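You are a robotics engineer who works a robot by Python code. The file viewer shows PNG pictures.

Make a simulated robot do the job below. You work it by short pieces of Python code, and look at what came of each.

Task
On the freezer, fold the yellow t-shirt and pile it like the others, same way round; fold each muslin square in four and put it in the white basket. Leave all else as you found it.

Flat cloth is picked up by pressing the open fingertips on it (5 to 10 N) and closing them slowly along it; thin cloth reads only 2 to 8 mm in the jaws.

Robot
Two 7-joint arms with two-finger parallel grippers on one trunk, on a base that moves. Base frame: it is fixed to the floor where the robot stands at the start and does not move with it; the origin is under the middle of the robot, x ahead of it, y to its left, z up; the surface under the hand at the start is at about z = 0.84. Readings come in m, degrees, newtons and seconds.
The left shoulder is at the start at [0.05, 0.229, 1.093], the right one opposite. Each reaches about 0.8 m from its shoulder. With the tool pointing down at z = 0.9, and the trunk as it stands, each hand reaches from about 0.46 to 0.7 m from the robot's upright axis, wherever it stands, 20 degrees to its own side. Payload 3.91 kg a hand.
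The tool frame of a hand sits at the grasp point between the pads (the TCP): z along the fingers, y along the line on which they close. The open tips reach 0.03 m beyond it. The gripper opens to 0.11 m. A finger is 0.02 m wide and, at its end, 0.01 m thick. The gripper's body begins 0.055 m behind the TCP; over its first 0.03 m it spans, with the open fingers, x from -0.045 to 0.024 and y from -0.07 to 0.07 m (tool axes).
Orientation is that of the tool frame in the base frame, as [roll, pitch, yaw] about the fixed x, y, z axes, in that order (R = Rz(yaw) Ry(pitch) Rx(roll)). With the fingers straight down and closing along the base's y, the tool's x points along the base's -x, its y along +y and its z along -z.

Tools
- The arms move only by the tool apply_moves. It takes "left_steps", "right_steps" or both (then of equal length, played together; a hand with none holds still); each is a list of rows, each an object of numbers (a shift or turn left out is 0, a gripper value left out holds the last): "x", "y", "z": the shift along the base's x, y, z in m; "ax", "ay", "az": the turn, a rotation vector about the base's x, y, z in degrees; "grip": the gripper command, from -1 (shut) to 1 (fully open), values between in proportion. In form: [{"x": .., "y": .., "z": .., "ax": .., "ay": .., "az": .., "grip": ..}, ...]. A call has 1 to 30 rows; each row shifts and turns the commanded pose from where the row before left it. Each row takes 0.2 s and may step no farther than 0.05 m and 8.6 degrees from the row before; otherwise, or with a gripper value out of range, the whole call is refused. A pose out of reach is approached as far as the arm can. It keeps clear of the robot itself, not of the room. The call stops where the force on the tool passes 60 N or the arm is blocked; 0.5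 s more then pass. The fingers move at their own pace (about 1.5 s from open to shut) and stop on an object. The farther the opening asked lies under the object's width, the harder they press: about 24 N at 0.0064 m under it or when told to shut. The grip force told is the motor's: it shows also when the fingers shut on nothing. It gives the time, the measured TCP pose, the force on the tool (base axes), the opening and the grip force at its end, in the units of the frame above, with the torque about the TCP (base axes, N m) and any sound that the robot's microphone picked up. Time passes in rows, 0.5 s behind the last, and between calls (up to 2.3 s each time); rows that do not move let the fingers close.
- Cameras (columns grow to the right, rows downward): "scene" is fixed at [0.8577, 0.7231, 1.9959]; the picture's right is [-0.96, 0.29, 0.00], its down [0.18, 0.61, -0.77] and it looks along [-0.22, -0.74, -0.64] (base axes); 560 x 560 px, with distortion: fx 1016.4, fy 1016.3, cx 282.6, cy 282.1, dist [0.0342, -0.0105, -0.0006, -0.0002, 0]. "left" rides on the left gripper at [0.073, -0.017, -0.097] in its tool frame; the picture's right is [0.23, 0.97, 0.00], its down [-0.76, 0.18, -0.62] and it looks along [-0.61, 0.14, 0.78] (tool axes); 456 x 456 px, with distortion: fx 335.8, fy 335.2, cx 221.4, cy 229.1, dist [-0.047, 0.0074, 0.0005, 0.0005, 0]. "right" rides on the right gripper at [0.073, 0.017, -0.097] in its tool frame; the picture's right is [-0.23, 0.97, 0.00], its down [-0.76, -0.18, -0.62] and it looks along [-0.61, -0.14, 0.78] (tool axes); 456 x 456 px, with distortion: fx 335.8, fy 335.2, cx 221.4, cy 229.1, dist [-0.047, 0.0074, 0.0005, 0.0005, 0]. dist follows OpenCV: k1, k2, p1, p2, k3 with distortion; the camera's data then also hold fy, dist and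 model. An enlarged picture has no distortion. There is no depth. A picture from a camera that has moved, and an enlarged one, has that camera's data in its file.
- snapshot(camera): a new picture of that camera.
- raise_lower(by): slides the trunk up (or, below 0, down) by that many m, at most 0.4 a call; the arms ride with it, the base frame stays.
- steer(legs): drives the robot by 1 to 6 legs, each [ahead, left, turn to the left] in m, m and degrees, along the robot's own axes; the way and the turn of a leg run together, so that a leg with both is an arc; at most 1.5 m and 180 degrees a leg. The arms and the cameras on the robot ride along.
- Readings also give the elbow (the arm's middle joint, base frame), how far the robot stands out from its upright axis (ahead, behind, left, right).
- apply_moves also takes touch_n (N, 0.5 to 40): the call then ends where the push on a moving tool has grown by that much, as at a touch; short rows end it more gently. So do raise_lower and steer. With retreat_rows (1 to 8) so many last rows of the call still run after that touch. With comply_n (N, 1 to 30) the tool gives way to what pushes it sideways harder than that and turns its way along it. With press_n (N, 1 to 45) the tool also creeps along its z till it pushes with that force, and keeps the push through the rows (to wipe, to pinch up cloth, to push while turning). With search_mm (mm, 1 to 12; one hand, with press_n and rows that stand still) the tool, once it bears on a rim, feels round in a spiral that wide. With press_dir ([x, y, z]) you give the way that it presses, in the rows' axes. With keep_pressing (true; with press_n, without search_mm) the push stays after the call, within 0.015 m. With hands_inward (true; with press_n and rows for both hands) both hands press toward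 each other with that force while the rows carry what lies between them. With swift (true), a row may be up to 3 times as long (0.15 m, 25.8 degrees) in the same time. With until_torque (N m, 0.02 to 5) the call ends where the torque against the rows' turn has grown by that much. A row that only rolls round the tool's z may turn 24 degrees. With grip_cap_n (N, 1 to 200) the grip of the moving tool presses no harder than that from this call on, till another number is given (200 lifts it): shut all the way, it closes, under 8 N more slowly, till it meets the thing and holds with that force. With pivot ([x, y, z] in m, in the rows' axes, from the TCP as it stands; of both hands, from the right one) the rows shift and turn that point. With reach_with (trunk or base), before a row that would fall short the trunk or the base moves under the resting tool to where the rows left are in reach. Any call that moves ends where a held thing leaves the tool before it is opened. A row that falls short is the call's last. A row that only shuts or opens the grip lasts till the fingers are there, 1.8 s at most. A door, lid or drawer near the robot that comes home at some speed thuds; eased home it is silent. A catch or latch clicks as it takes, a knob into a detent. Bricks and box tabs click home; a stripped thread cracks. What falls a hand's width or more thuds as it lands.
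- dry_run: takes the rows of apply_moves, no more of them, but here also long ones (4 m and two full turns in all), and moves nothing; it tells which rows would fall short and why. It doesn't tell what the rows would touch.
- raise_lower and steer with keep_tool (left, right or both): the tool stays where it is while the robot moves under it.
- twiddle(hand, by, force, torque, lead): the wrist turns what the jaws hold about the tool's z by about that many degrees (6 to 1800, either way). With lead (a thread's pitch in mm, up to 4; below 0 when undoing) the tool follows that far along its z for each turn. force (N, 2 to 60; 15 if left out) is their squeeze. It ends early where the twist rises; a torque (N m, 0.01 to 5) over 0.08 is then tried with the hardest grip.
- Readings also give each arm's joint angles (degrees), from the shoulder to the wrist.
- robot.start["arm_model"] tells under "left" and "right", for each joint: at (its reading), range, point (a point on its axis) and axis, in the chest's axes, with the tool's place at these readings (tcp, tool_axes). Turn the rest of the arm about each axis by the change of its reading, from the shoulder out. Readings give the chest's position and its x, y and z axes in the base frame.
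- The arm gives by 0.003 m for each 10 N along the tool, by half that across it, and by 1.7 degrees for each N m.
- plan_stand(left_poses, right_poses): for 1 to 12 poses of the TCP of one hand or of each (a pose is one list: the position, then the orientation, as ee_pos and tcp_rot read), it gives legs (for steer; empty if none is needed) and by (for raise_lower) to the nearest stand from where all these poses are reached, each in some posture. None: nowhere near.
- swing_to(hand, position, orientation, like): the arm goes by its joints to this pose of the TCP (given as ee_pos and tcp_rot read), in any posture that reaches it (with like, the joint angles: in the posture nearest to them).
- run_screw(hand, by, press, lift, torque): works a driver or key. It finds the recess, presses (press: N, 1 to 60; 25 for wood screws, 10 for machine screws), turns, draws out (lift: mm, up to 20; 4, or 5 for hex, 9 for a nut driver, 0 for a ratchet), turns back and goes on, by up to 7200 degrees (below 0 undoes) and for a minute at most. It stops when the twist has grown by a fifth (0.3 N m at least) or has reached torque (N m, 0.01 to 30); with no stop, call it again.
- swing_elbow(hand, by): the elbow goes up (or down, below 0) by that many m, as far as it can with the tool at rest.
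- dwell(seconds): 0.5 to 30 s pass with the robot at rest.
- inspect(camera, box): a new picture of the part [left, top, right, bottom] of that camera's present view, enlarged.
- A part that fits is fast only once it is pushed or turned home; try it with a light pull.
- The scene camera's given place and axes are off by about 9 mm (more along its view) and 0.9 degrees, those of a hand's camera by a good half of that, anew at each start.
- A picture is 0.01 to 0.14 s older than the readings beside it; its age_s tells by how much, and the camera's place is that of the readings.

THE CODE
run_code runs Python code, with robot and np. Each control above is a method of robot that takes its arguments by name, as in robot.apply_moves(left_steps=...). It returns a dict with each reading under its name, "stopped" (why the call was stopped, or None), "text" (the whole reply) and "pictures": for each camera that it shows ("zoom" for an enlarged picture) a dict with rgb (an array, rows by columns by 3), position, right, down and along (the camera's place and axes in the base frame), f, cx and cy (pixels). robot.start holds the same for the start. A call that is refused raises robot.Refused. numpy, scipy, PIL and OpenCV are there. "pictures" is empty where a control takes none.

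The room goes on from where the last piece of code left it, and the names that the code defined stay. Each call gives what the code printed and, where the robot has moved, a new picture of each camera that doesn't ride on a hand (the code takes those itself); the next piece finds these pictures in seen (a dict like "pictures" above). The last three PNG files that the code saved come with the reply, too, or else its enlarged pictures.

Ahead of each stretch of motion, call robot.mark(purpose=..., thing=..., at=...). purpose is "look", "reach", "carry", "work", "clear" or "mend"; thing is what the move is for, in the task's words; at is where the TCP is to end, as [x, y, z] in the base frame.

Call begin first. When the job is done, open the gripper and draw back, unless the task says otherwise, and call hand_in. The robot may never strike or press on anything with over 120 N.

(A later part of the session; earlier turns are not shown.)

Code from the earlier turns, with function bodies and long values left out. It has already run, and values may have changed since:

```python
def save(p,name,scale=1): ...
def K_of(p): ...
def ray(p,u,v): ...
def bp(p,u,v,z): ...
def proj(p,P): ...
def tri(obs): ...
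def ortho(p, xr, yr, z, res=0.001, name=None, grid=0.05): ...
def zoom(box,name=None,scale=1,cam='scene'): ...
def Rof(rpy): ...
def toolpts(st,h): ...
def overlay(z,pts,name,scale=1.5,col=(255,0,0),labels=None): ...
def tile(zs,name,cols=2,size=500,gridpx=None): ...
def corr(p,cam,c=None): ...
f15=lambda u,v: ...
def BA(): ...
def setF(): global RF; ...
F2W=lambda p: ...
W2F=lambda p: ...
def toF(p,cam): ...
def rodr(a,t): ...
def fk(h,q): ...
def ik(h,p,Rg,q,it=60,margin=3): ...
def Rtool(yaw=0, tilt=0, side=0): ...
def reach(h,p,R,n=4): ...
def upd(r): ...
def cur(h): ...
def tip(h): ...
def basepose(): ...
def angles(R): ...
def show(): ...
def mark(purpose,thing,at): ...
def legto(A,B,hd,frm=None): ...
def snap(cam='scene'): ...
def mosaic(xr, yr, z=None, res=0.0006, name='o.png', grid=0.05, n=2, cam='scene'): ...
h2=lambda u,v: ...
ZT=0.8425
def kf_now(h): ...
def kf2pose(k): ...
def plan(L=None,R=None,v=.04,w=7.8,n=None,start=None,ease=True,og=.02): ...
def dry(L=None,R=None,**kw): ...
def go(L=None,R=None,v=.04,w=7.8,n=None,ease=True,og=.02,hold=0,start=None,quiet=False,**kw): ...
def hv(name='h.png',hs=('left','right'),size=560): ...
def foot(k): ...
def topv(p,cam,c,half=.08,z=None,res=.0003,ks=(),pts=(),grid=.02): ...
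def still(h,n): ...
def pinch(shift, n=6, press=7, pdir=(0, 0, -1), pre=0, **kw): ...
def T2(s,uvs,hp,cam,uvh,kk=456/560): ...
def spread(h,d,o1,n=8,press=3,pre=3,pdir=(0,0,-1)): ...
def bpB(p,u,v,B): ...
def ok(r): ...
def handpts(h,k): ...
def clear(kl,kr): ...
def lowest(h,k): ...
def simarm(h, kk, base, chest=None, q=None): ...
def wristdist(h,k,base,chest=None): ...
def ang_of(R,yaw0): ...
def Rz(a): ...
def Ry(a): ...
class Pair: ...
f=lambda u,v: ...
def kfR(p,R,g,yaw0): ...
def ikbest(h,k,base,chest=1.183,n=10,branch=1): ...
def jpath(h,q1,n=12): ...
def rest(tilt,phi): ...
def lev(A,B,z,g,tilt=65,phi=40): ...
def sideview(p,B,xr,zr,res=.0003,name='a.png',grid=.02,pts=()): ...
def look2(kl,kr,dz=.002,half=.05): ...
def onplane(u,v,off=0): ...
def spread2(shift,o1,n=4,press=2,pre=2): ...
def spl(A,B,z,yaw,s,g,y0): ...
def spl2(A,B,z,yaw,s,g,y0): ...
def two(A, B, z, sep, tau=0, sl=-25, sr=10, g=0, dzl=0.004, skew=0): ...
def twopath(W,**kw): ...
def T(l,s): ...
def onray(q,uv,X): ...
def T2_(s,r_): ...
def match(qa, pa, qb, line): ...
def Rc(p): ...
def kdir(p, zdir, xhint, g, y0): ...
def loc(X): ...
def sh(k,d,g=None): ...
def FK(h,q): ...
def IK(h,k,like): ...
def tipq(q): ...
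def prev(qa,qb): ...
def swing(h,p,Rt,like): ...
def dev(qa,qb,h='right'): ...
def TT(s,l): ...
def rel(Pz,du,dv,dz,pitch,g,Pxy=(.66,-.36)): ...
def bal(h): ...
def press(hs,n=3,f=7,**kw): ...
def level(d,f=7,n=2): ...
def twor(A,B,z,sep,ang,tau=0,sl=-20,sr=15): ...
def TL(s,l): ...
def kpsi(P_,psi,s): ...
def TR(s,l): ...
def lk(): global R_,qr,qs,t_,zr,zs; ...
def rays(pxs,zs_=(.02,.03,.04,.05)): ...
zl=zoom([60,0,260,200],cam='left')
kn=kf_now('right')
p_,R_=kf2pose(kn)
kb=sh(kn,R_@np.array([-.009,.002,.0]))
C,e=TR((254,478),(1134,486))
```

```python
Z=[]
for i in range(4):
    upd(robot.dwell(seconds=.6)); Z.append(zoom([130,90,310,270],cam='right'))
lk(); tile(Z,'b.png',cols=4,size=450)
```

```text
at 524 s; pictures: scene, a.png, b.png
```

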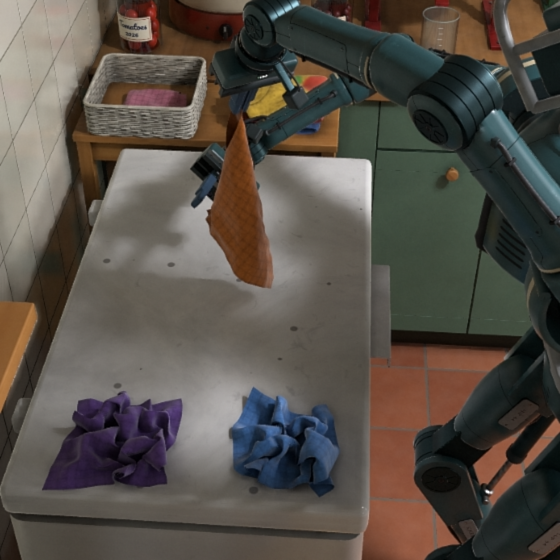

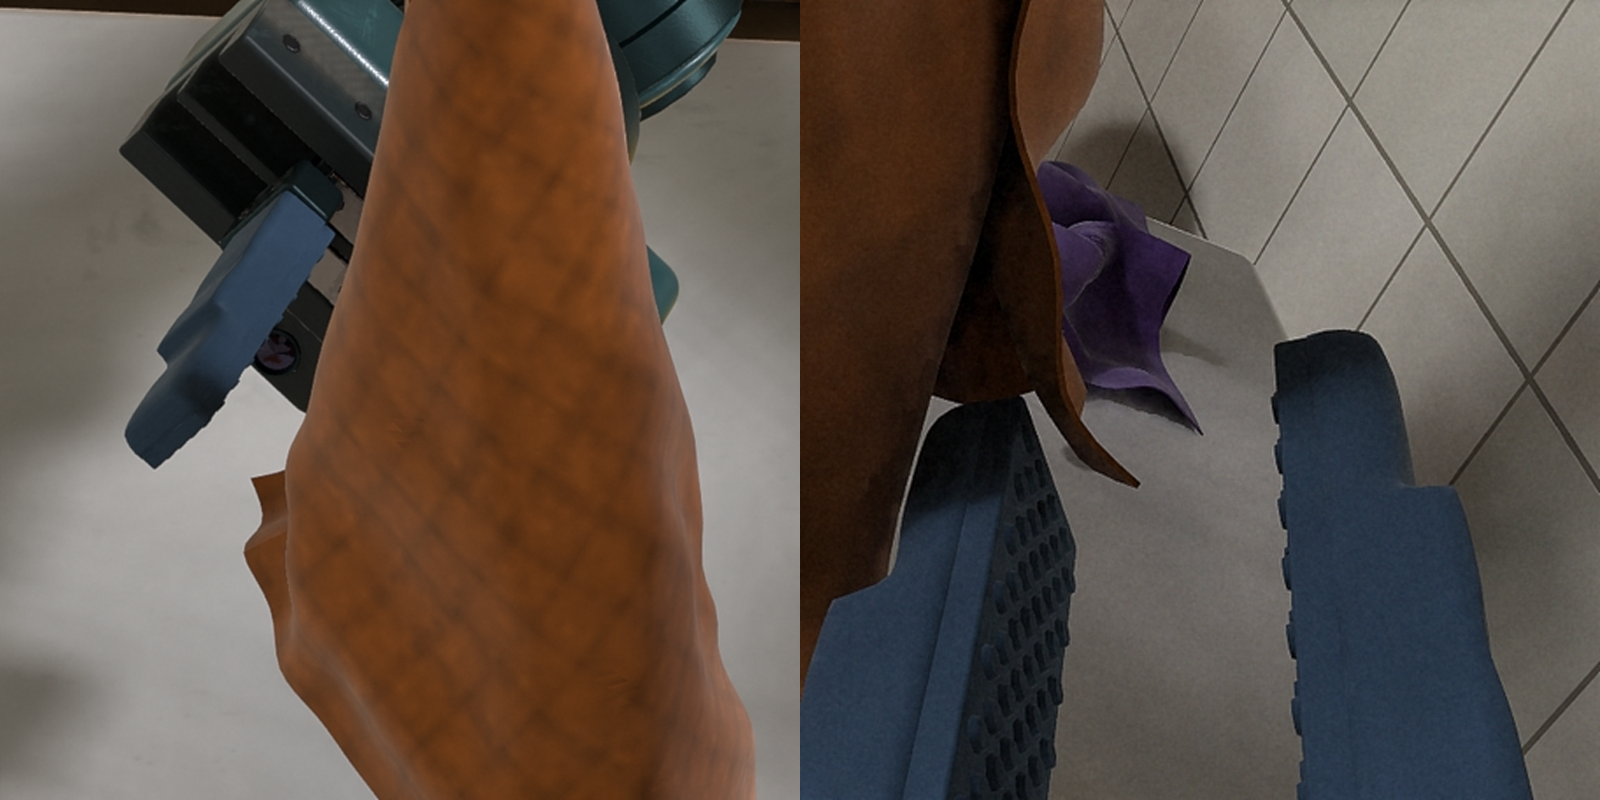

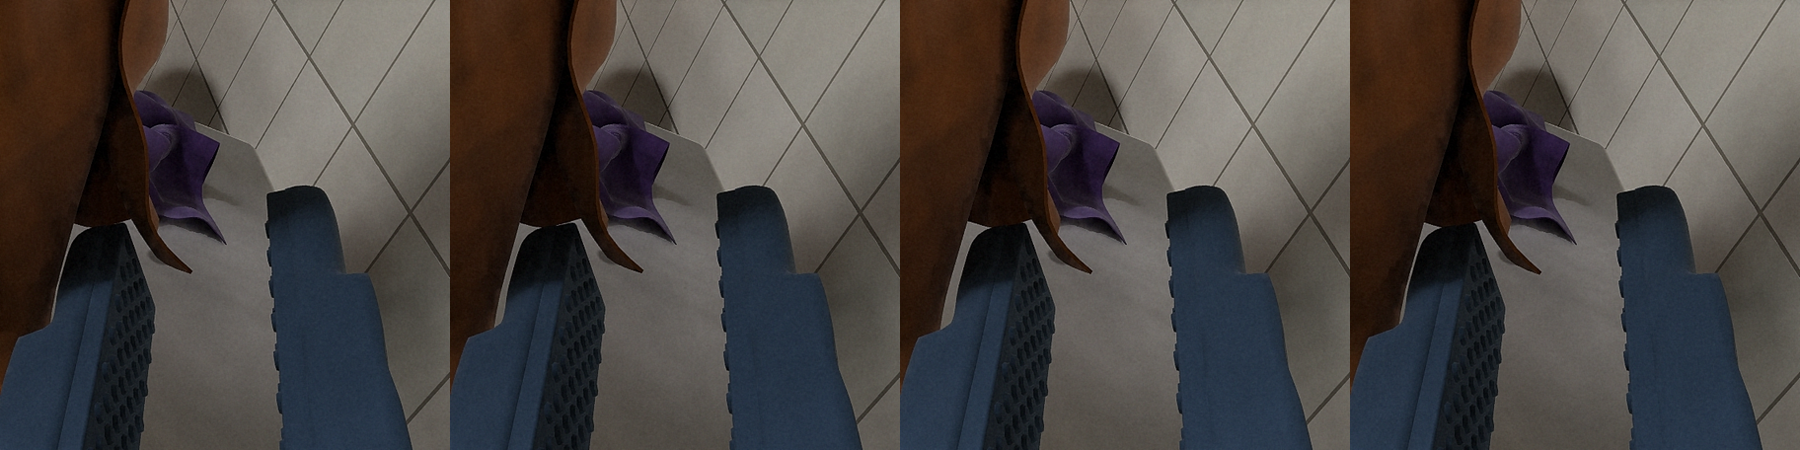

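```python
kn=kf_now('right')
kb=sh(kn,[-.0095,.003,-.002])
mark('reach','orange muslin square',kb[:3])
r=go(R=[kb],v=.006,hold=4)
lk()
```

```text
t 525.4 stopped None base [ 0.16  -0.188  2.7  ] chest 1.1855 out [0.6, 0.3, 0.3, 0.53]
  left tip [ 0.6801 -0.3302  1.2175] ang [-61.9  15.5 -26.4] F [ 0.   0.5 -0.5] w 0.0016 gf 23.8 q [141.1, -12.0, -131.6, 59.2, -13.2, 56.5, 163.8] el [ 0.4  -0.03  1.41]
  right tip [ 0.7352 -0.3533  0.999 ] ang [-48.8  14.1  90.2] F [ 0.  -0.1 -0.6] w 0.0239 gf 0.1 q [77.6, 53.5, -106.6, 71.6, 19.8, 59.1, -164.0] el [ 0.43 -0.65  1.14]
at 525 s; pictures: scene, a.png
```

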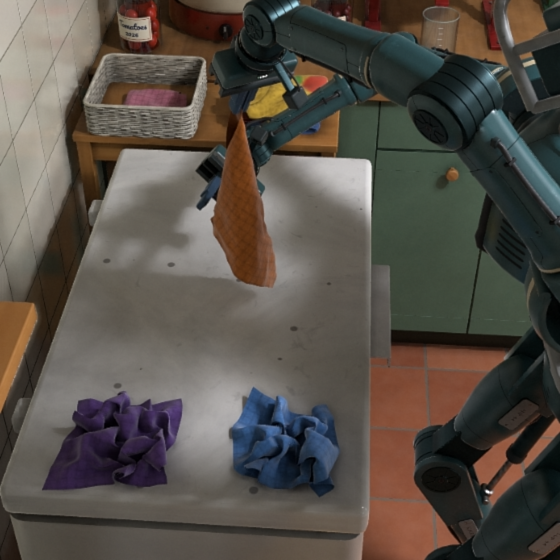

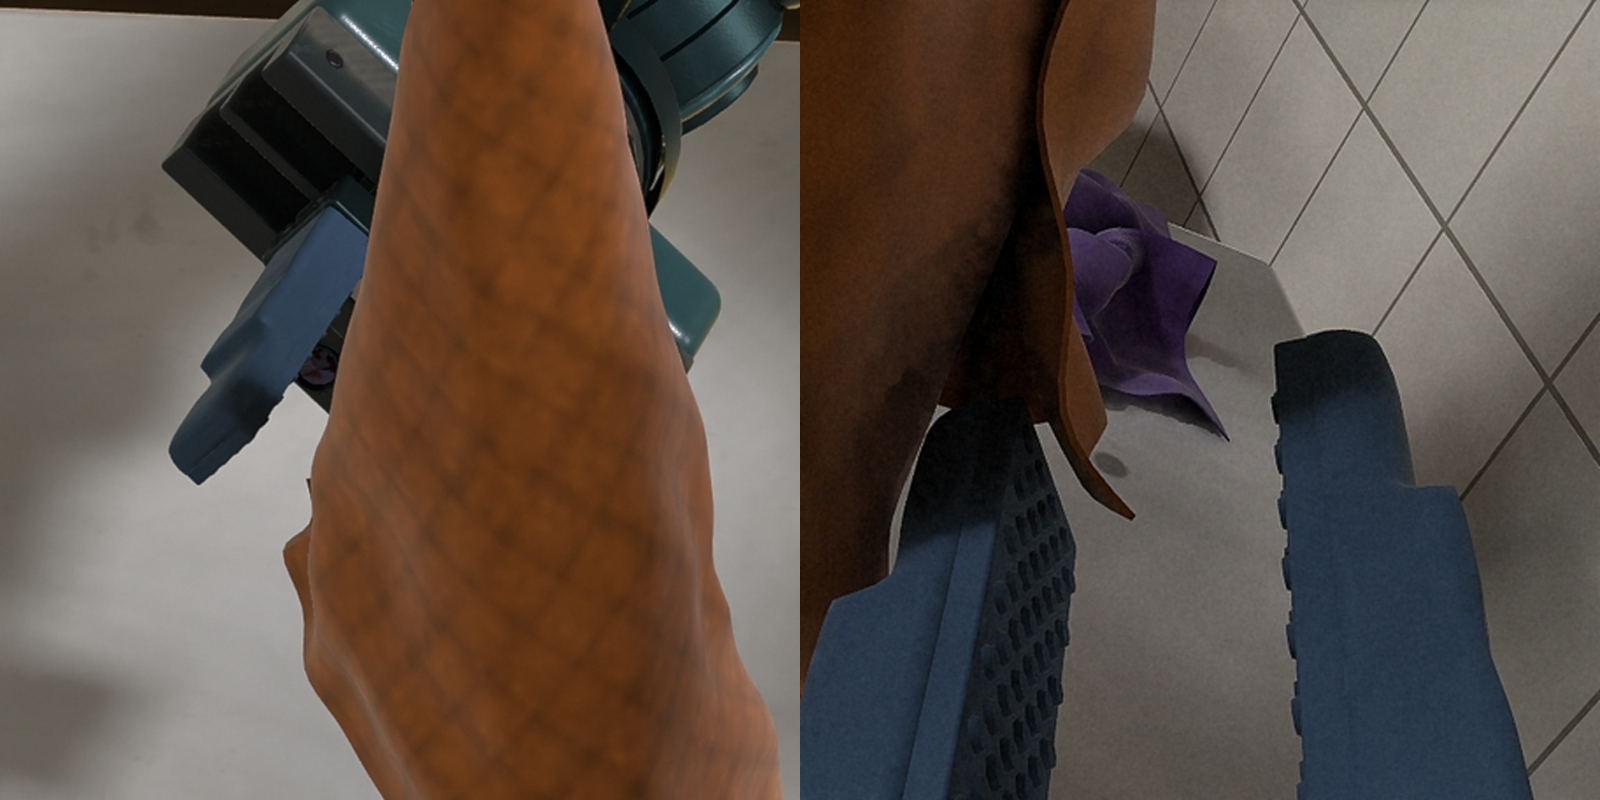

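```python
C,e=TR((307,478),(1134,518)); print(C,C[2]-ZT,e, loc(C))
print('flap'); rays([(1134,518),(1085,470),(1052,422),(1070,330),(1060,200)],(-.015,-.01,-.005,0,.005))
X,e=TR((283,552),(1106,425)); print(loc(X),e)
```

```text
[ 0.7293658  -0.36450468  0.99851564] 0.15601563896103743 0.001545992442899653 [ 0.0016 -0.0025 -0.0123]
flap
(1134, 518) [(0.0033, -0.0019), (0.0, -0.003), (-0.0033, -0.0041), (-0.0066, -0.0052), (-0.0099, -0.0062)]
(1085, 470) [(0.0093, -0.0048), (0.0063, -0.0061), (0.0033, -0.0073), (0.0003, -0.0085), (-0.0028, -0.0097)]
(1052, 422) [(0.0148, -0.0063), (0.012, -0.0076), (0.0092, -0.0088), (0.0064, -0.0101), (0.0036, -0.0114)]
(1070, 330) [(0.0229, -0.0022), (0.0205, -0.0033), (0.0181, -0.0044), (0.0157, -0.0055), (0.0133, -0.0066)]
(1060, 200) [(0.034, 0.0002), (0.0321, -0.0008), (0.0302, -0.0018), (0.0282, -0.0028), (0.0263, -0.0038)]
[ 0.0002 -0.0068  0.0082] 0.0014706280921565722
at 525 s; pictures: none, as the robot has not moved
```

```python
kn=kf_now('right'); p_,R_=kf2pose(kn)
kb=sh(kn,R_@np.array([.003,-.006,.004]),0)
mark('reach','orange muslin square',kb[:3])
r=go(R=[kb],og=.006,hold=3,grip_cap_n=20)
lk()
```

```text
t 527.1 stopped None base [ 0.16  -0.188  2.7  ] chest 1.1855 out [0.59, 0.3, 0.3, 0.53]
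  left tip [ 0.6801 -0.3302  1.2175] ang [-61.9  15.5 -26.4] F [ 0.1  0.6 -0.4] w 0.0016 gf 24.8 q [141.1, -12.0, -131.6, 59.2, -13.2, 56.5, 163.8] el [ 0.4  -0.03  1.41]
  right tip [ 0.7295 -0.3475  0.9972] ang [-48.7  14.1  90.2] F [ 0.3 -0.3 -0.5] w 0.0018 gf 19.0 q [77.1, 54.1, -106.3, 73.7, 19.8, 57.6, -164.8] el [ 0.42 -0.65  1.14]
at 527 s; pictures: scene, a.png
```

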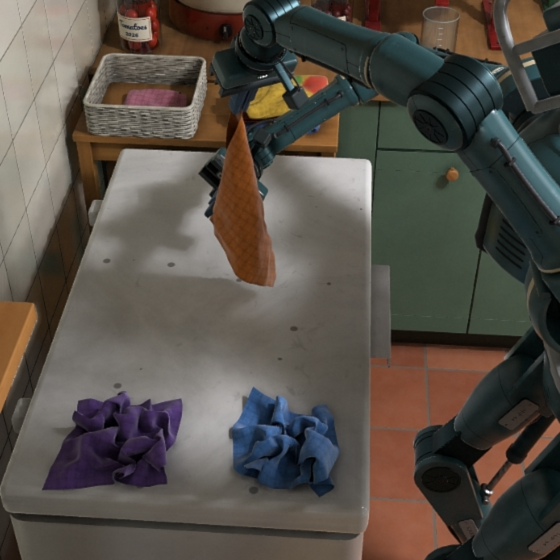

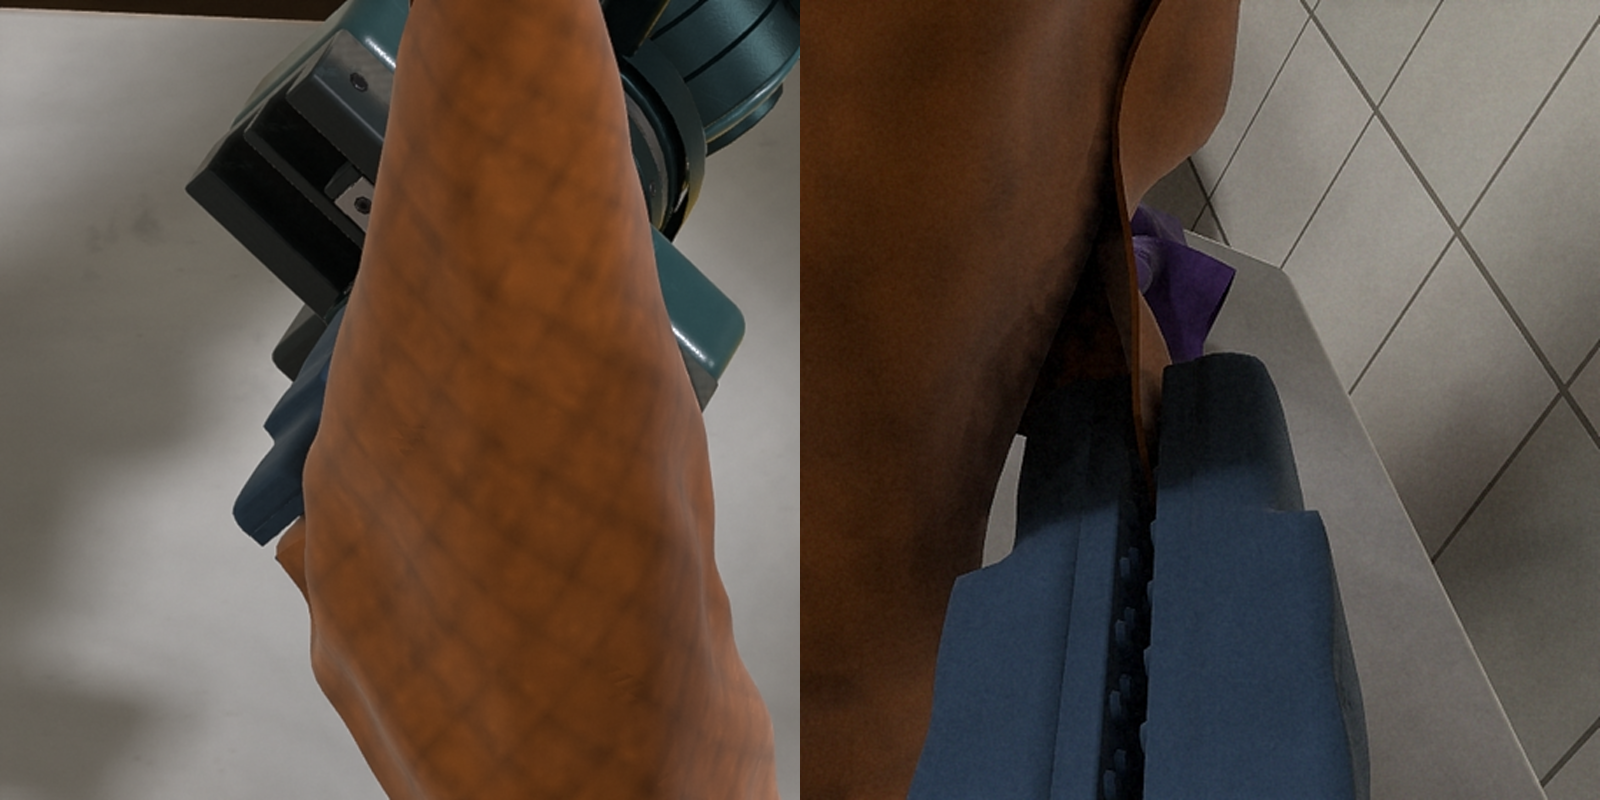

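```python
kl2,kr2=two(.62,-.275,.285,.218,5,sl=-25,sr=15)
Lu=[kpsi((.65,-.27,.355),140,12),kpsi((.63,-.21,.33),70,-5),kl2]
Ru=[kdir([.70,-.375,ZT+.187],(.1,.97,-.2),(-.3,.2,.9),0,-90),spl(.66,-.39,ZT+.23,0,52,0,-90),kr2]
print(np.round(kf_now('left'),3),np.round(Lu,3),np.round(kf_now('right'),3),np.round(Ru,3),sep='\n')
out,ks=plan(Lu,Ru)
print(np.round(np.linalg.norm(ks['left'][:,:3]-ks['right'][:,:3],axis=1),3))
r=dry(Lu,Ru)
```

```text
[  0.68   -0.33    1.217 298.081  15.462 -26.387   0.   ]
[[ 6.50000e-01 -2.70000e-01  1.19800e+00  2.30622e+02 -7.68000e+00
  -9.24800e+00  0.00000e+00]
 [ 6.30000e-01 -2.10000e-01  1.17200e+00  1.59930e+02  4.69800e+00
  -1.71400e+00  0.00000e+00]
 [ 6.20000e-01 -1.66000e-01  1.13800e+00  8.78820e+01  4.53100e+00
  -2.50840e+01  0.00000e+00]]
[  0.73   -0.347   0.997 -48.651  14.125  90.204   0.   ]
[[  0.7    -0.375   1.03  -71.979   5.766  78.35    0.   ]
 [  0.66   -0.39    1.072 -90.      0.     52.      0.   ]
 [  0.62   -0.384   1.133 -88.703   4.829  15.055   0.   ]]
[0.226 0.224 0.221 0.218 0.216 0.213 0.211 0.209 0.207 0.206 0.205 0.204
 0.203 0.203 0.204 0.204 0.205 0.206 0.207 0.208 0.208 0.209 0.209 0.21
 0.211 0.212 0.213 0.214 0.216 0.217 0.218]
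N 30 every row is in reach
at 527 s; pictures: scene
```

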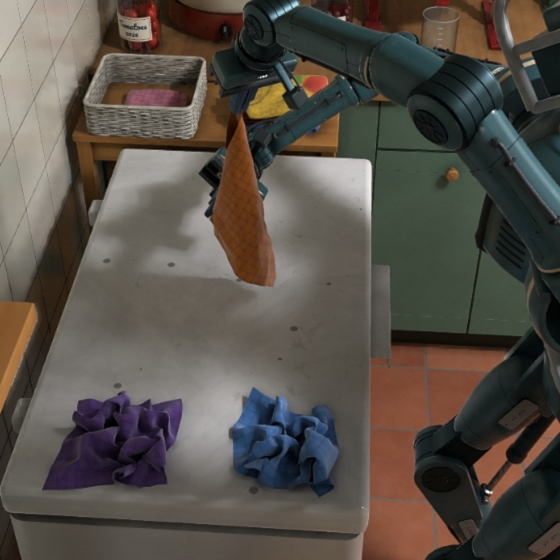

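```python
kl2,kr2=two(.62,-.275,.285,.222,5,sl=-25,sr=15); Lu[-1]=kl2; Ru[-1]=kr2
mark('work','orange muslin square',kr2[:3])
r=go(Lu,Ru,hold=2)
hv(); zoom([130,80,380,330],'a.png',1.4);
```

```text
t 534.3 stopped None base [ 0.16  -0.188  2.7  ] chest 1.1841 out [0.51, 0.3, 0.43, 0.53]
  left tip [ 0.6201 -0.1646  1.1384] ang [ 88.2   4.4 -25.3] F [ 0.1  0.5 -0.6] w 0.0016 gf 23.9 q [116.3, 28.9, -96.9, 94.3, -58.8, 69.9, -29.7] el [0.45 0.18 1.31]
  right tip [ 0.6197 -0.3864  1.1331] ang [-88.7   4.4  14.8] F [ 0.  -0.4 -0.4] w 0.0016 gf 18.2 q [138.3, 51.4, -123.6, 102.2, -53.9, 77.4, -46.4] el [ 0.38 -0.64  1.33]
at 535 s; pictures: scene, h.png, a.png
```

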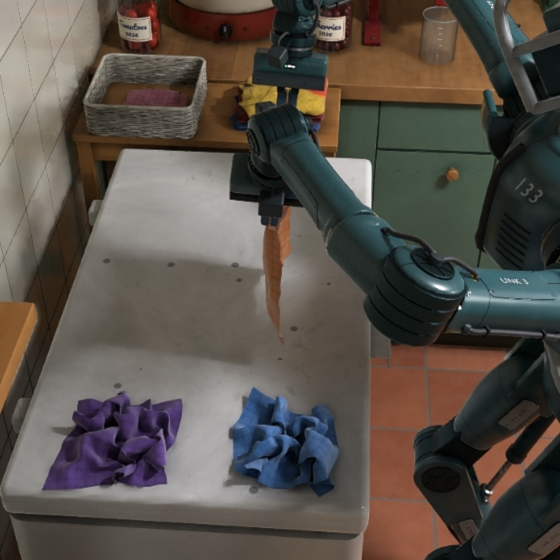

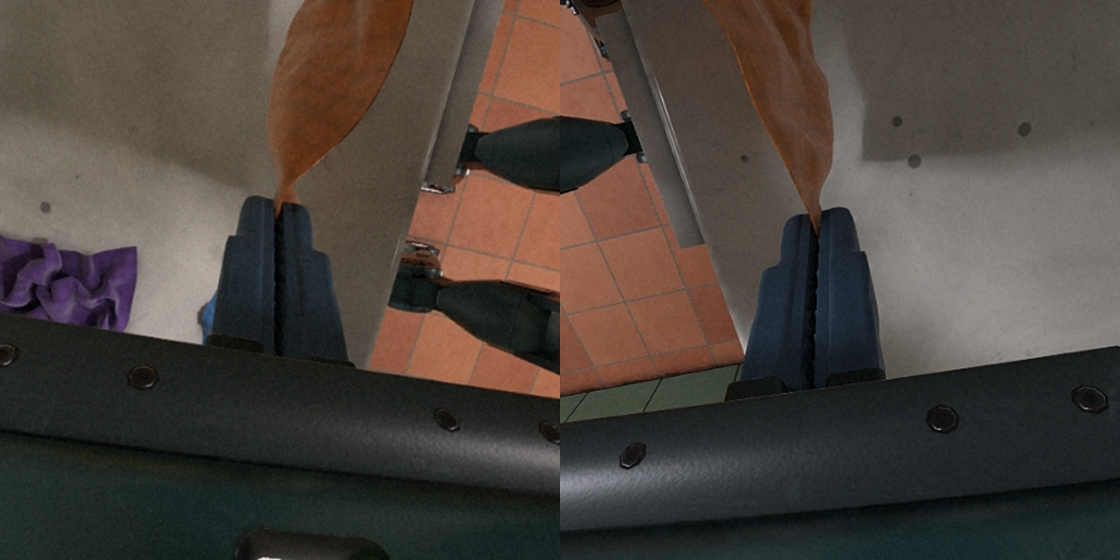

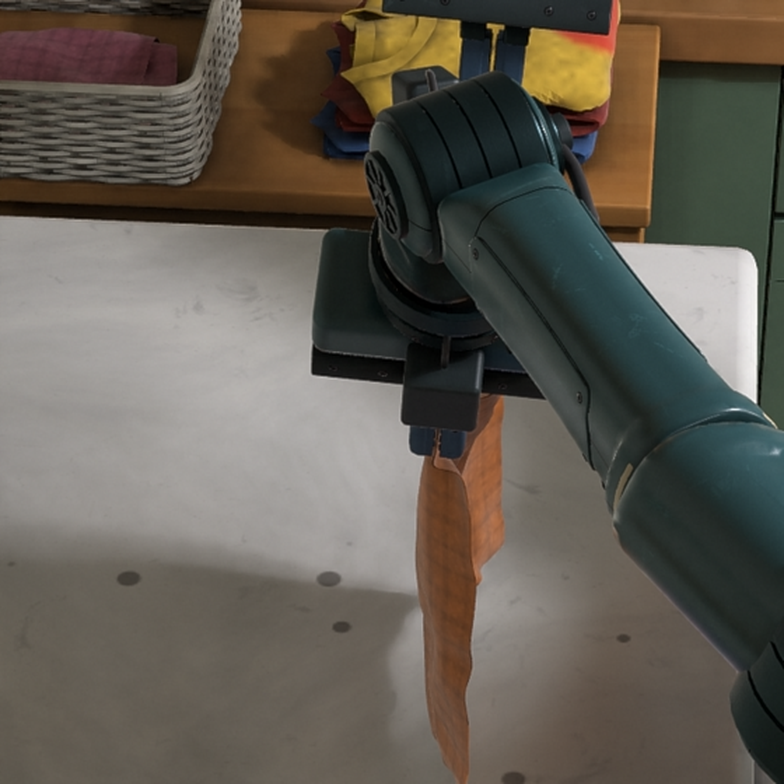

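```python
zs=zoom([200,180,380,360]); qs=toF(zs,'scene')
pl,pr=snap('left'),snap('right'); ql=toF(pl,'left'); qr=toF(pr,'right')
tile([zs,pl,pr],'a.png',cols=3,size=640)
for h,B in(('left',-.16),('right',-.39)):
    print(h,[ (dz,np.round(proj(qs,[[.62,B,ZT+dz]])[0]*640/560)) for dz in (0.02,.04,.06,.08)])
```

```text
left [(0.02, array([255., 640.])), (0.04, array([255., 607.])), (0.06, array([255., 574.])), (0.08, array([255., 541.]))]
right [(0.02, array([290., 312.])), (0.04, array([290., 280.])), (0.06, array([290., 248.])), (0.08, array([291., 216.]))]
at 535 s; pictures: a.png
```

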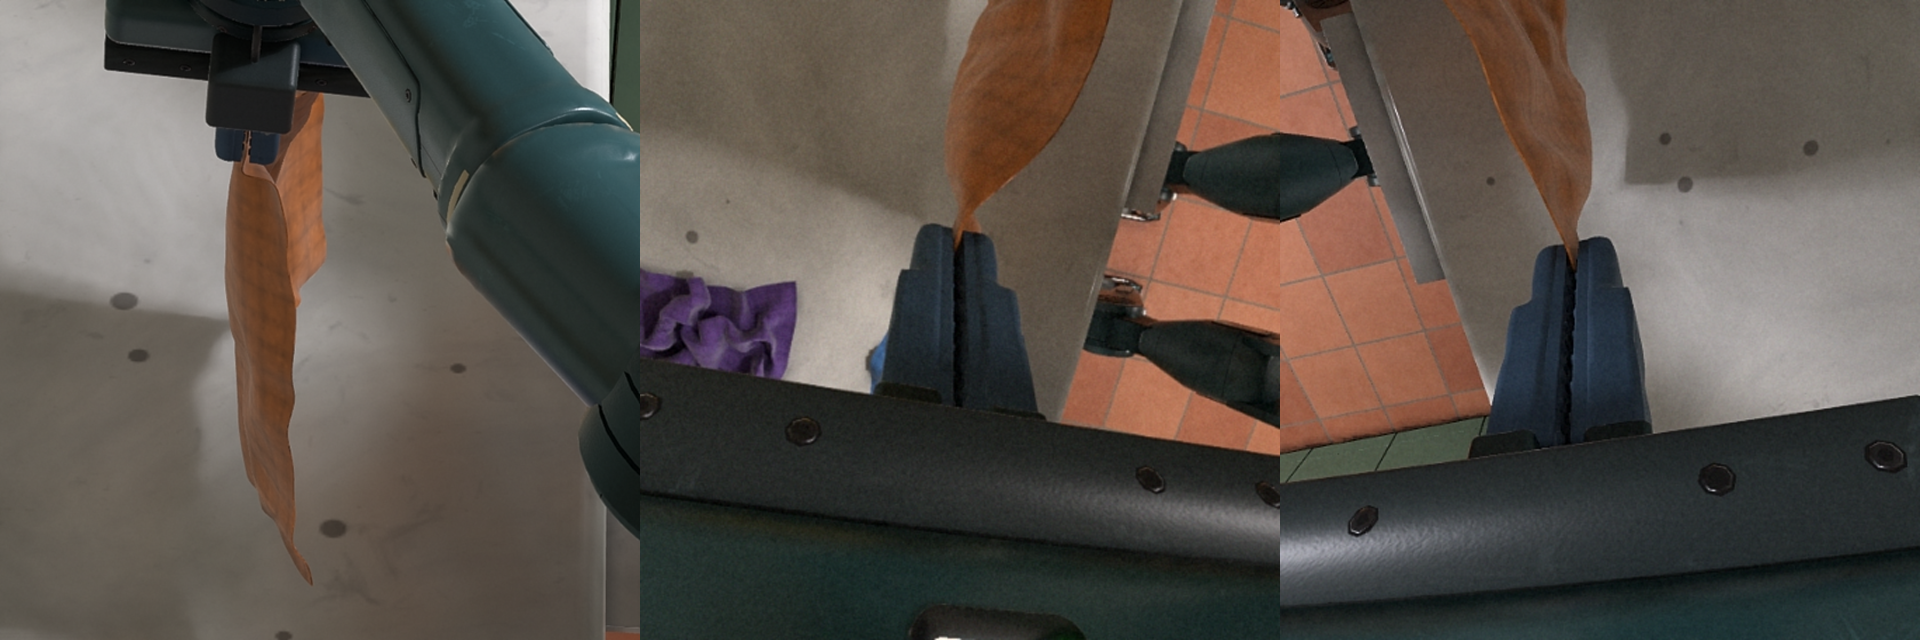

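```python
print(ql['position'],qr['position'],tip('left'),tip('right'))
print(kf2pose(kf_now('left'))[1].round(2)); print(kf2pose(kf_now('right'))[1].round(2))
def bpl(q,px,ax,val):
    d=q['right']*(px[0]-q['cx'])/q['f']+q['down']*(px[1]-q['cy'])/q['f']+q['along']; o=q['position']
    return o+d*(val-o[ax])/d[ax]
for B in (-.15,-.16,-.17): print(bpl(qs,(312*560/640,585*560/640),1,B)-[0,0,ZT])
for B in (-.385,-.4): print(bpl(qs,(298*560/640,305*560/640),1,B)-[0,0,ZT])
```

```text
[ 0.62586533 -0.17688541  1.28986069] [ 0.63020704 -0.34390435  1.27646045] [ 0.62005966 -0.16456804  1.13844908] [ 0.61969415 -0.38636954  1.13307954]
[[-0.03 -1.    0.08]
 [-0.91 -0.   -0.43]
 [ 0.42 -0.08 -0.9 ]]
[[-0.02  1.    0.08]
 [ 0.97  0.    0.25]
 [ 0.25  0.08 -0.96]]
[ 0.59454772 -0.15        0.06503416]
[ 0.59505549 -0.16        0.05543728]
[ 0.59556325 -0.17        0.04584039]
[ 0.61559043 -0.385       0.02860196]
[ 0.61645197 -0.4         0.01628004]
at 535 s; pictures: none, as the robot has not moved
```

```python
Lh=.235; Bc=-.275; sp=.224
W=[(.53,Bc,Lh+.037,sp,0),(.45,Bc,Lh+.027,sp,-7),(.425,Bc,Lh+.005,sp,-11),(.428,Bc,Lh-.022,sp,-10)]
Lp,Rp=twopath(W,sl=-25,sr=15)
r=dry(Lp,Rp,v=.03)
if 'every row' in r['text']:
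    mark('work','orange muslin square',Rp[-1][:3])
    r=go(Lp,Rp,v=.03,hold=1)
    zs=zoom([280,180,460,360]); tile([zs,snap('left'),snap('right')],'a.png',cols=3,size=640)
```

```text
N 9 every row is in reach
t 537.5 stopped None base [ 0.16  -0.188  2.7  ] chest 1.1839 out [0.36, 0.3, 0.47, 0.58]
  left tip [ 0.4278 -0.1625  1.0656] ang [ 94.1  -9.1 -25.3] F [0.3 0.3 0. ] w 0.0016 gf 23.9 q [116.2, 38.1, -99.4, 130.0, -57.1, 58.4, -6.0] el [0.42 0.23 1.29]
  right tip [ 0.4283 -0.387   1.0596] ang [-92.7  -9.4  15.3] F [ 0.4 -0.4 -0.5] w 0.0016 gf 18.9 q [140.2, 72.7, -123.3, 137.7, -54.3, 81.3, -26.2] el [ 0.31 -0.7   1.26]
at 538 s; pictures: scene, a.png
```

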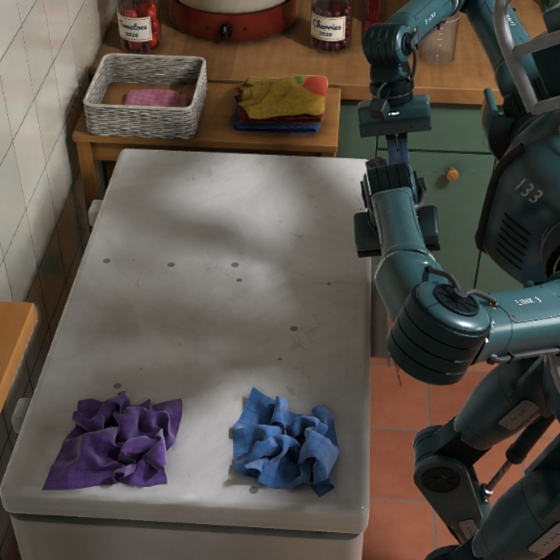

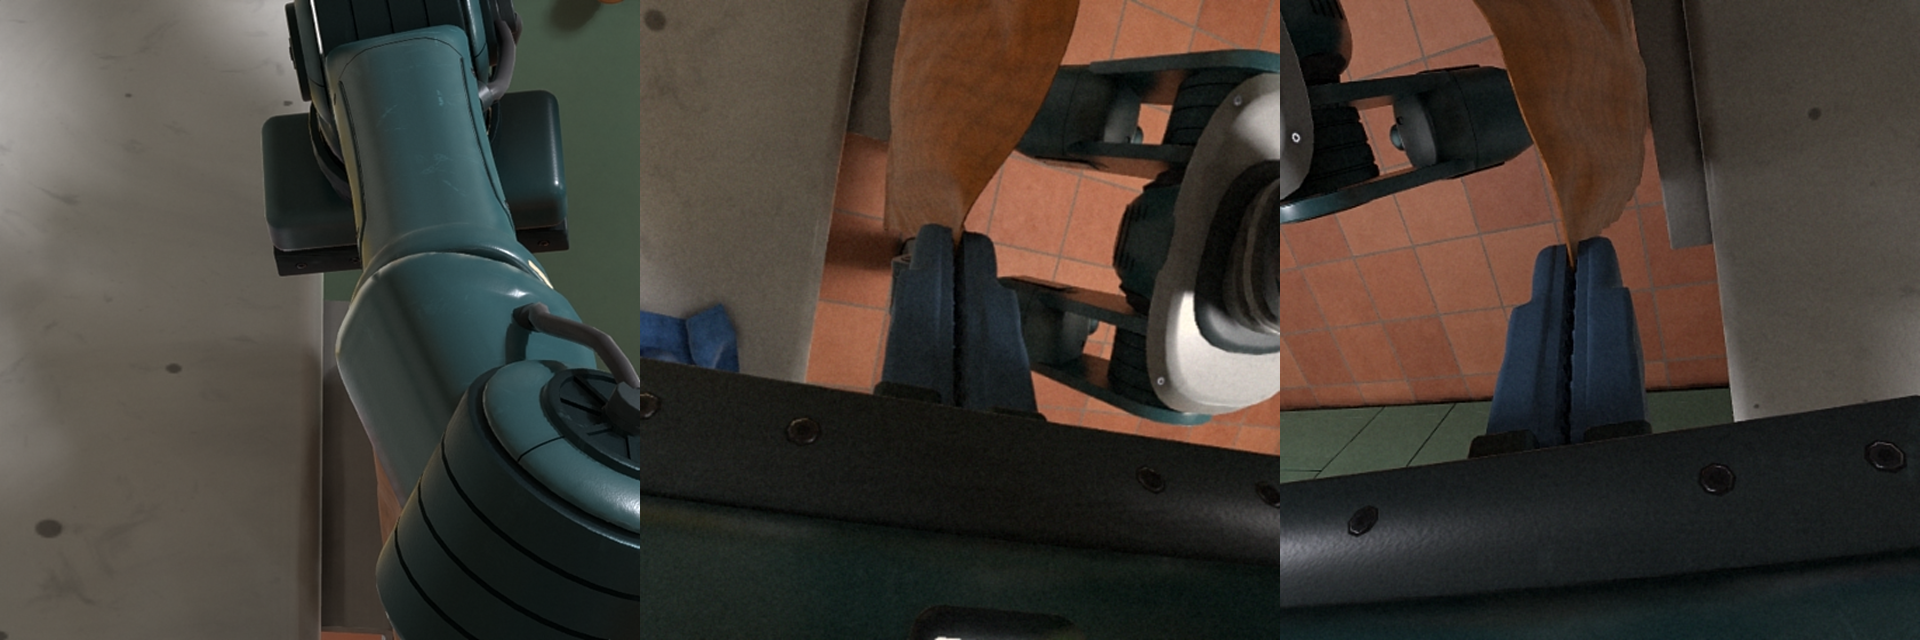

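```python
W=[(.472,Bc,Lh-.035,sp,-4),(.53,Bc,Lh-.053,sp,3),(.605,Bc,Lh-.087,sp,10),(.69,Bc,.107,sp,14)]
Lp,Rp=twopath(W,sl=-25,sr=15)
r=dry(Lp,Rp,v=.025)
if 'every row' in r['text']:
    mark('work','orange muslin square',Rp[-1][:3])
    r=go(Lp,Rp,v=.025,hold=1)
    zs=zoom([200,180,380,360]); pl,pr=snap('left'),snap('right'); tile([zs,pl,pr],'a.png',cols=3,size=640)
```

```text
N 12 every row is in reach
t 541.9 stopped None base [ 0.16  -0.188  2.7  ] chest 1.1846 out [0.57, 0.3, 0.42, 0.53]
  left tip [ 0.6899 -0.1631  0.9601] ang [ 84.1  12.6 -25.5] F [ 0.   0.  -0.2] w 0.0016 gf 23.5 q [99.5, 25.9, -108.6, 91.1, -79.9, 47.4, -33.7] el [0.48 0.17 1.23]
  right tip [ 0.6902 -0.3868  0.9543] ang [-86.2  13.3  15.4] F [-0.1 -0.8 -0.1] w 0.0016 gf 18.8 q [110.8, 51.6, -122.3, 101.1, -79.4, 52.2, -45.2] el [ 0.43 -0.64  1.25]
at 542 s; pictures: scene, a.png
```

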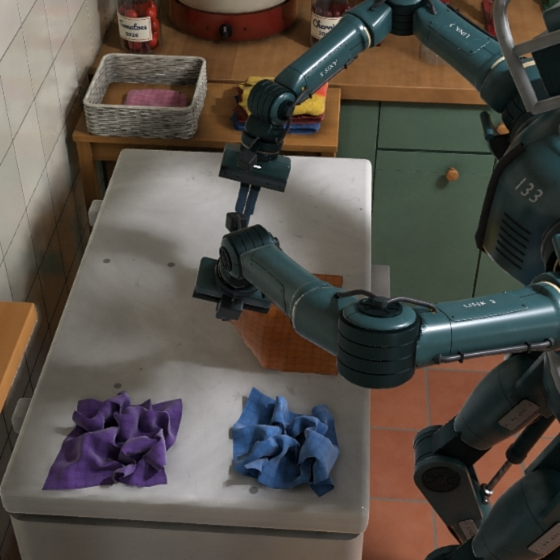

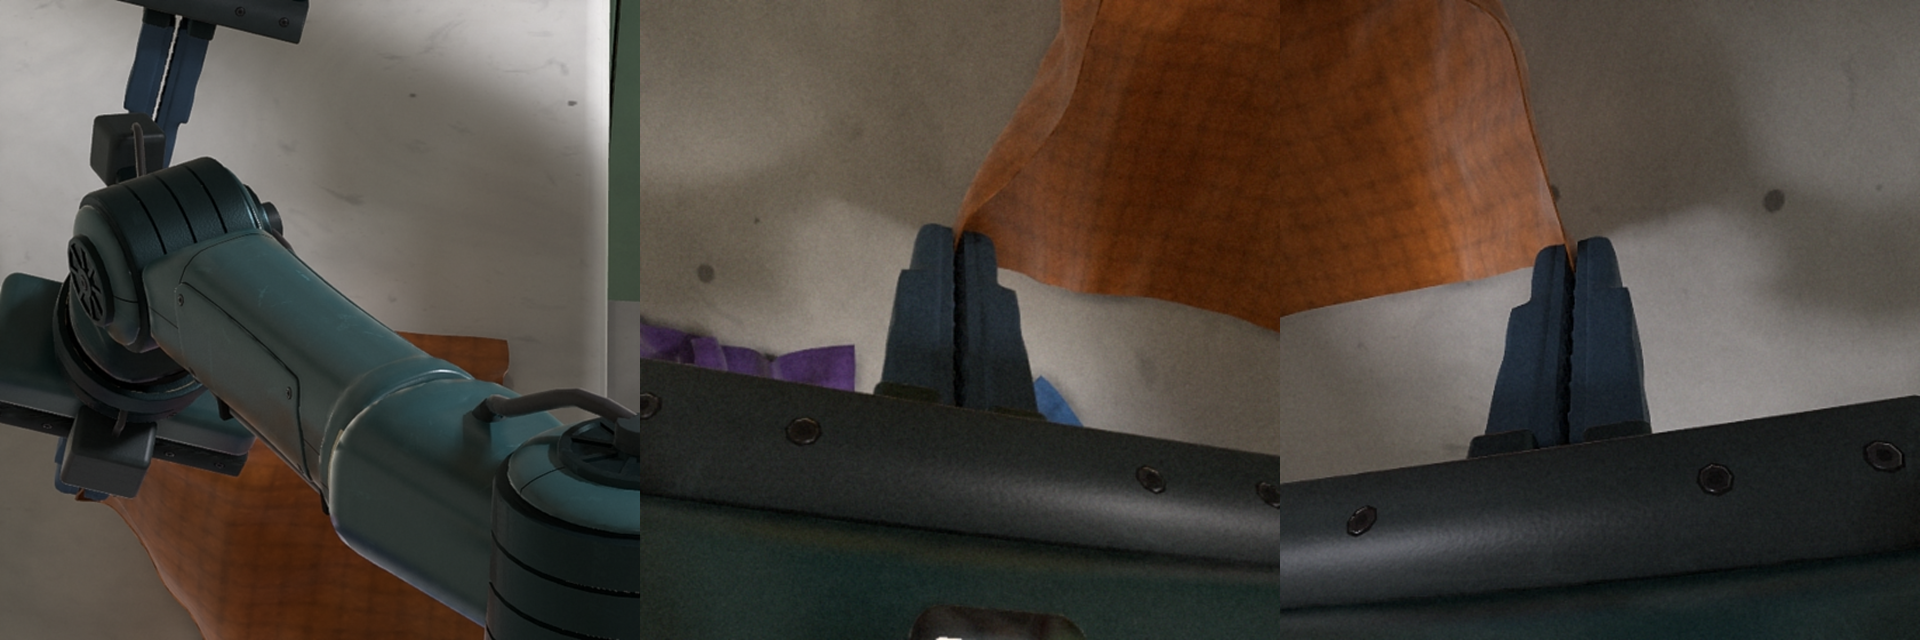

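```python
q,im=mosaic((.46,.72),(-.45,-.12),res=.0005,name='o.png',grid=.02)
```

```text
at 542 s; pictures: o.png
```

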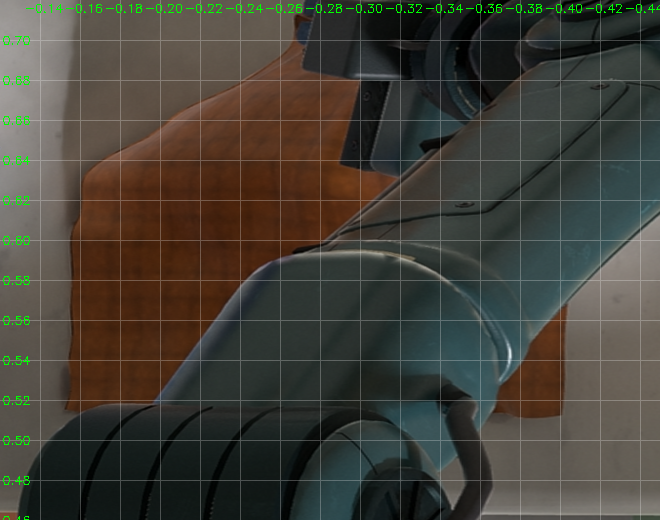

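```python
W=[(.638,Bc,.093,sp,14),(.595,Bc,.071,sp,14),(.560,Bc,.044,sp,13)]
Lp,Rp=twopath(W,sl=-25,sr=15)
kl,kr=two(.522,Bc,.008,sp,12,sl=-25,sr=15)
r=dry(Lp+[kl],Rp+[kr],v=.02)
if 'every row' in r['text']:
    mark('work','orange muslin square',kr[:3])
    r=go(Lp,Rp,v=.02,hold=1)
    pl,pr=look2(kl,kr)
```

```text
N 11 every row is in reach
t 544.4 stopped None base [ 0.16  -0.188  2.7  ] chest 1.1847 out [0.44, 0.3, 0.44, 0.58]
  left tip [ 0.5603 -0.1627  0.8975] ang [ 84.5  11.9 -25.7] F [ 0.3  0.3 -0.1] w 0.0016 gf 24.3 q [98.9, 31.4, -118.5, 118.7, -109.4, 39.6, 0.3] el [0.47 0.2  1.22]
  right tip [ 0.56   -0.3874  0.8923] ang [-86.3  12.6  15.6] F [ 0.2 -0.5 -0.4] w 0.0016 gf 18.7 q [103.2, 66.8, -123.8, 128.1, -105.6, 50.6, -24.7] el [ 0.37 -0.69  1.21]
at 544 s; pictures: scene, h.png, a.png
```

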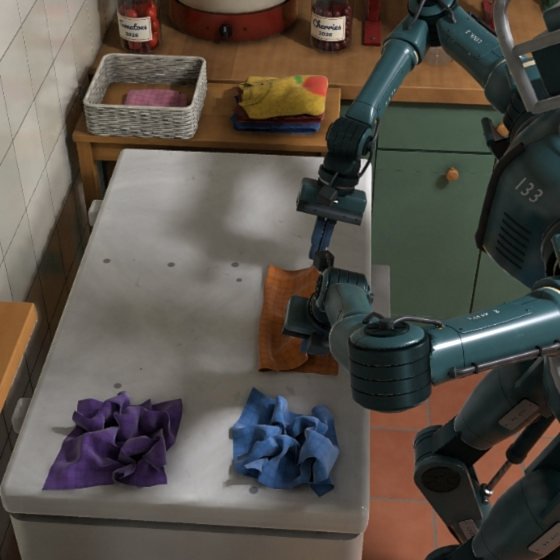

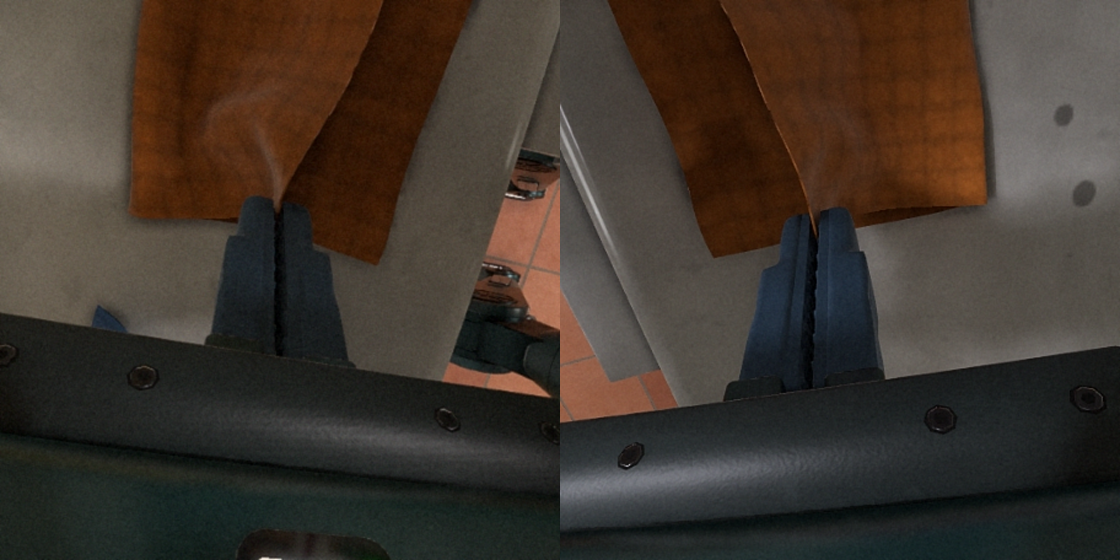

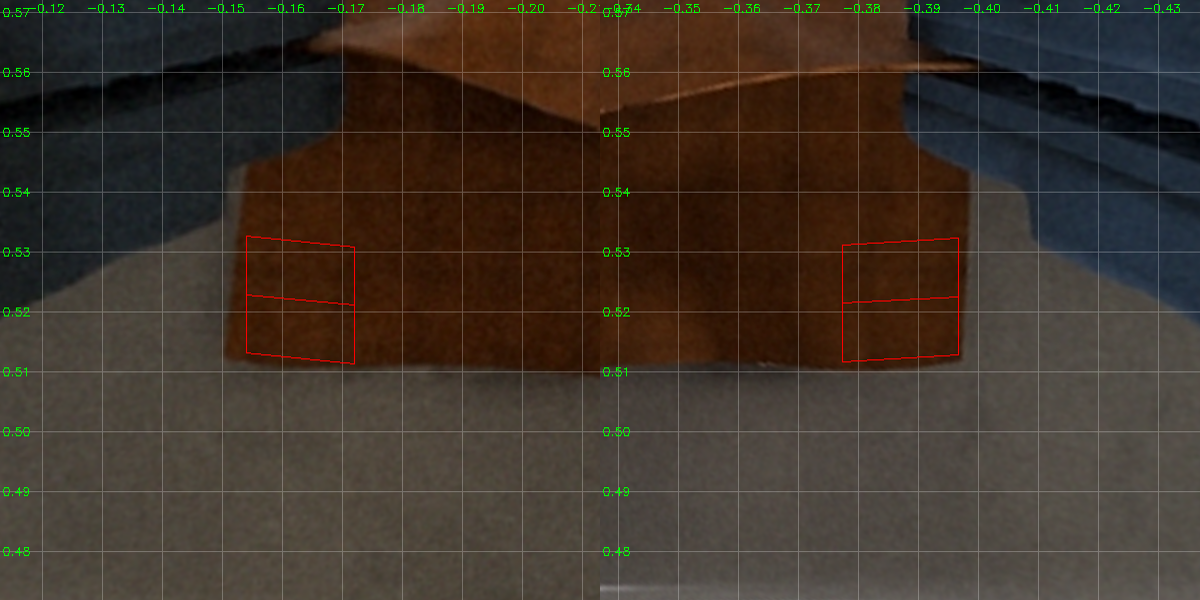

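```python
W=[(.535,-.274,.022,.229,13),(.521,-.274,.008,.231,13)]
Lp,Rp=twopath(W,sl=-25,sr=15)
mark('work','orange muslin square',Rp[-1][:3])
r=go(Lp,Rp,v=.013,hold=1)
pl,pr=look2(Lp[-1],Rp[-1])
```

```text
t 546.1 stopped None base [ 0.16  -0.188  2.7  ] chest 1.1855 out [0.4, 0.3, 0.45, 0.58]
  left tip [ 0.5215 -0.1591  0.8615] ang [ 84.3  11.7 -25.7] F [0.3 0.6 0.4] w 0.0016 gf 23.3 q [92.9, 32.2, -120.7, 123.9, -124.4, 41.0, 10.7] el [0.47 0.2  1.19]
  right tip [ 0.5213 -0.3888  0.8558] ang [-86.7  12.8  15. ] F [ 0.2 -0.2  0.5] w 0.0016 gf 19.0 q [94.0, 69.6, -123.5, 132.9, -119.1, 49.6, -17.4] el [ 0.36 -0.7   1.18]
at 546 s; pictures: scene, h.png, a.png
```

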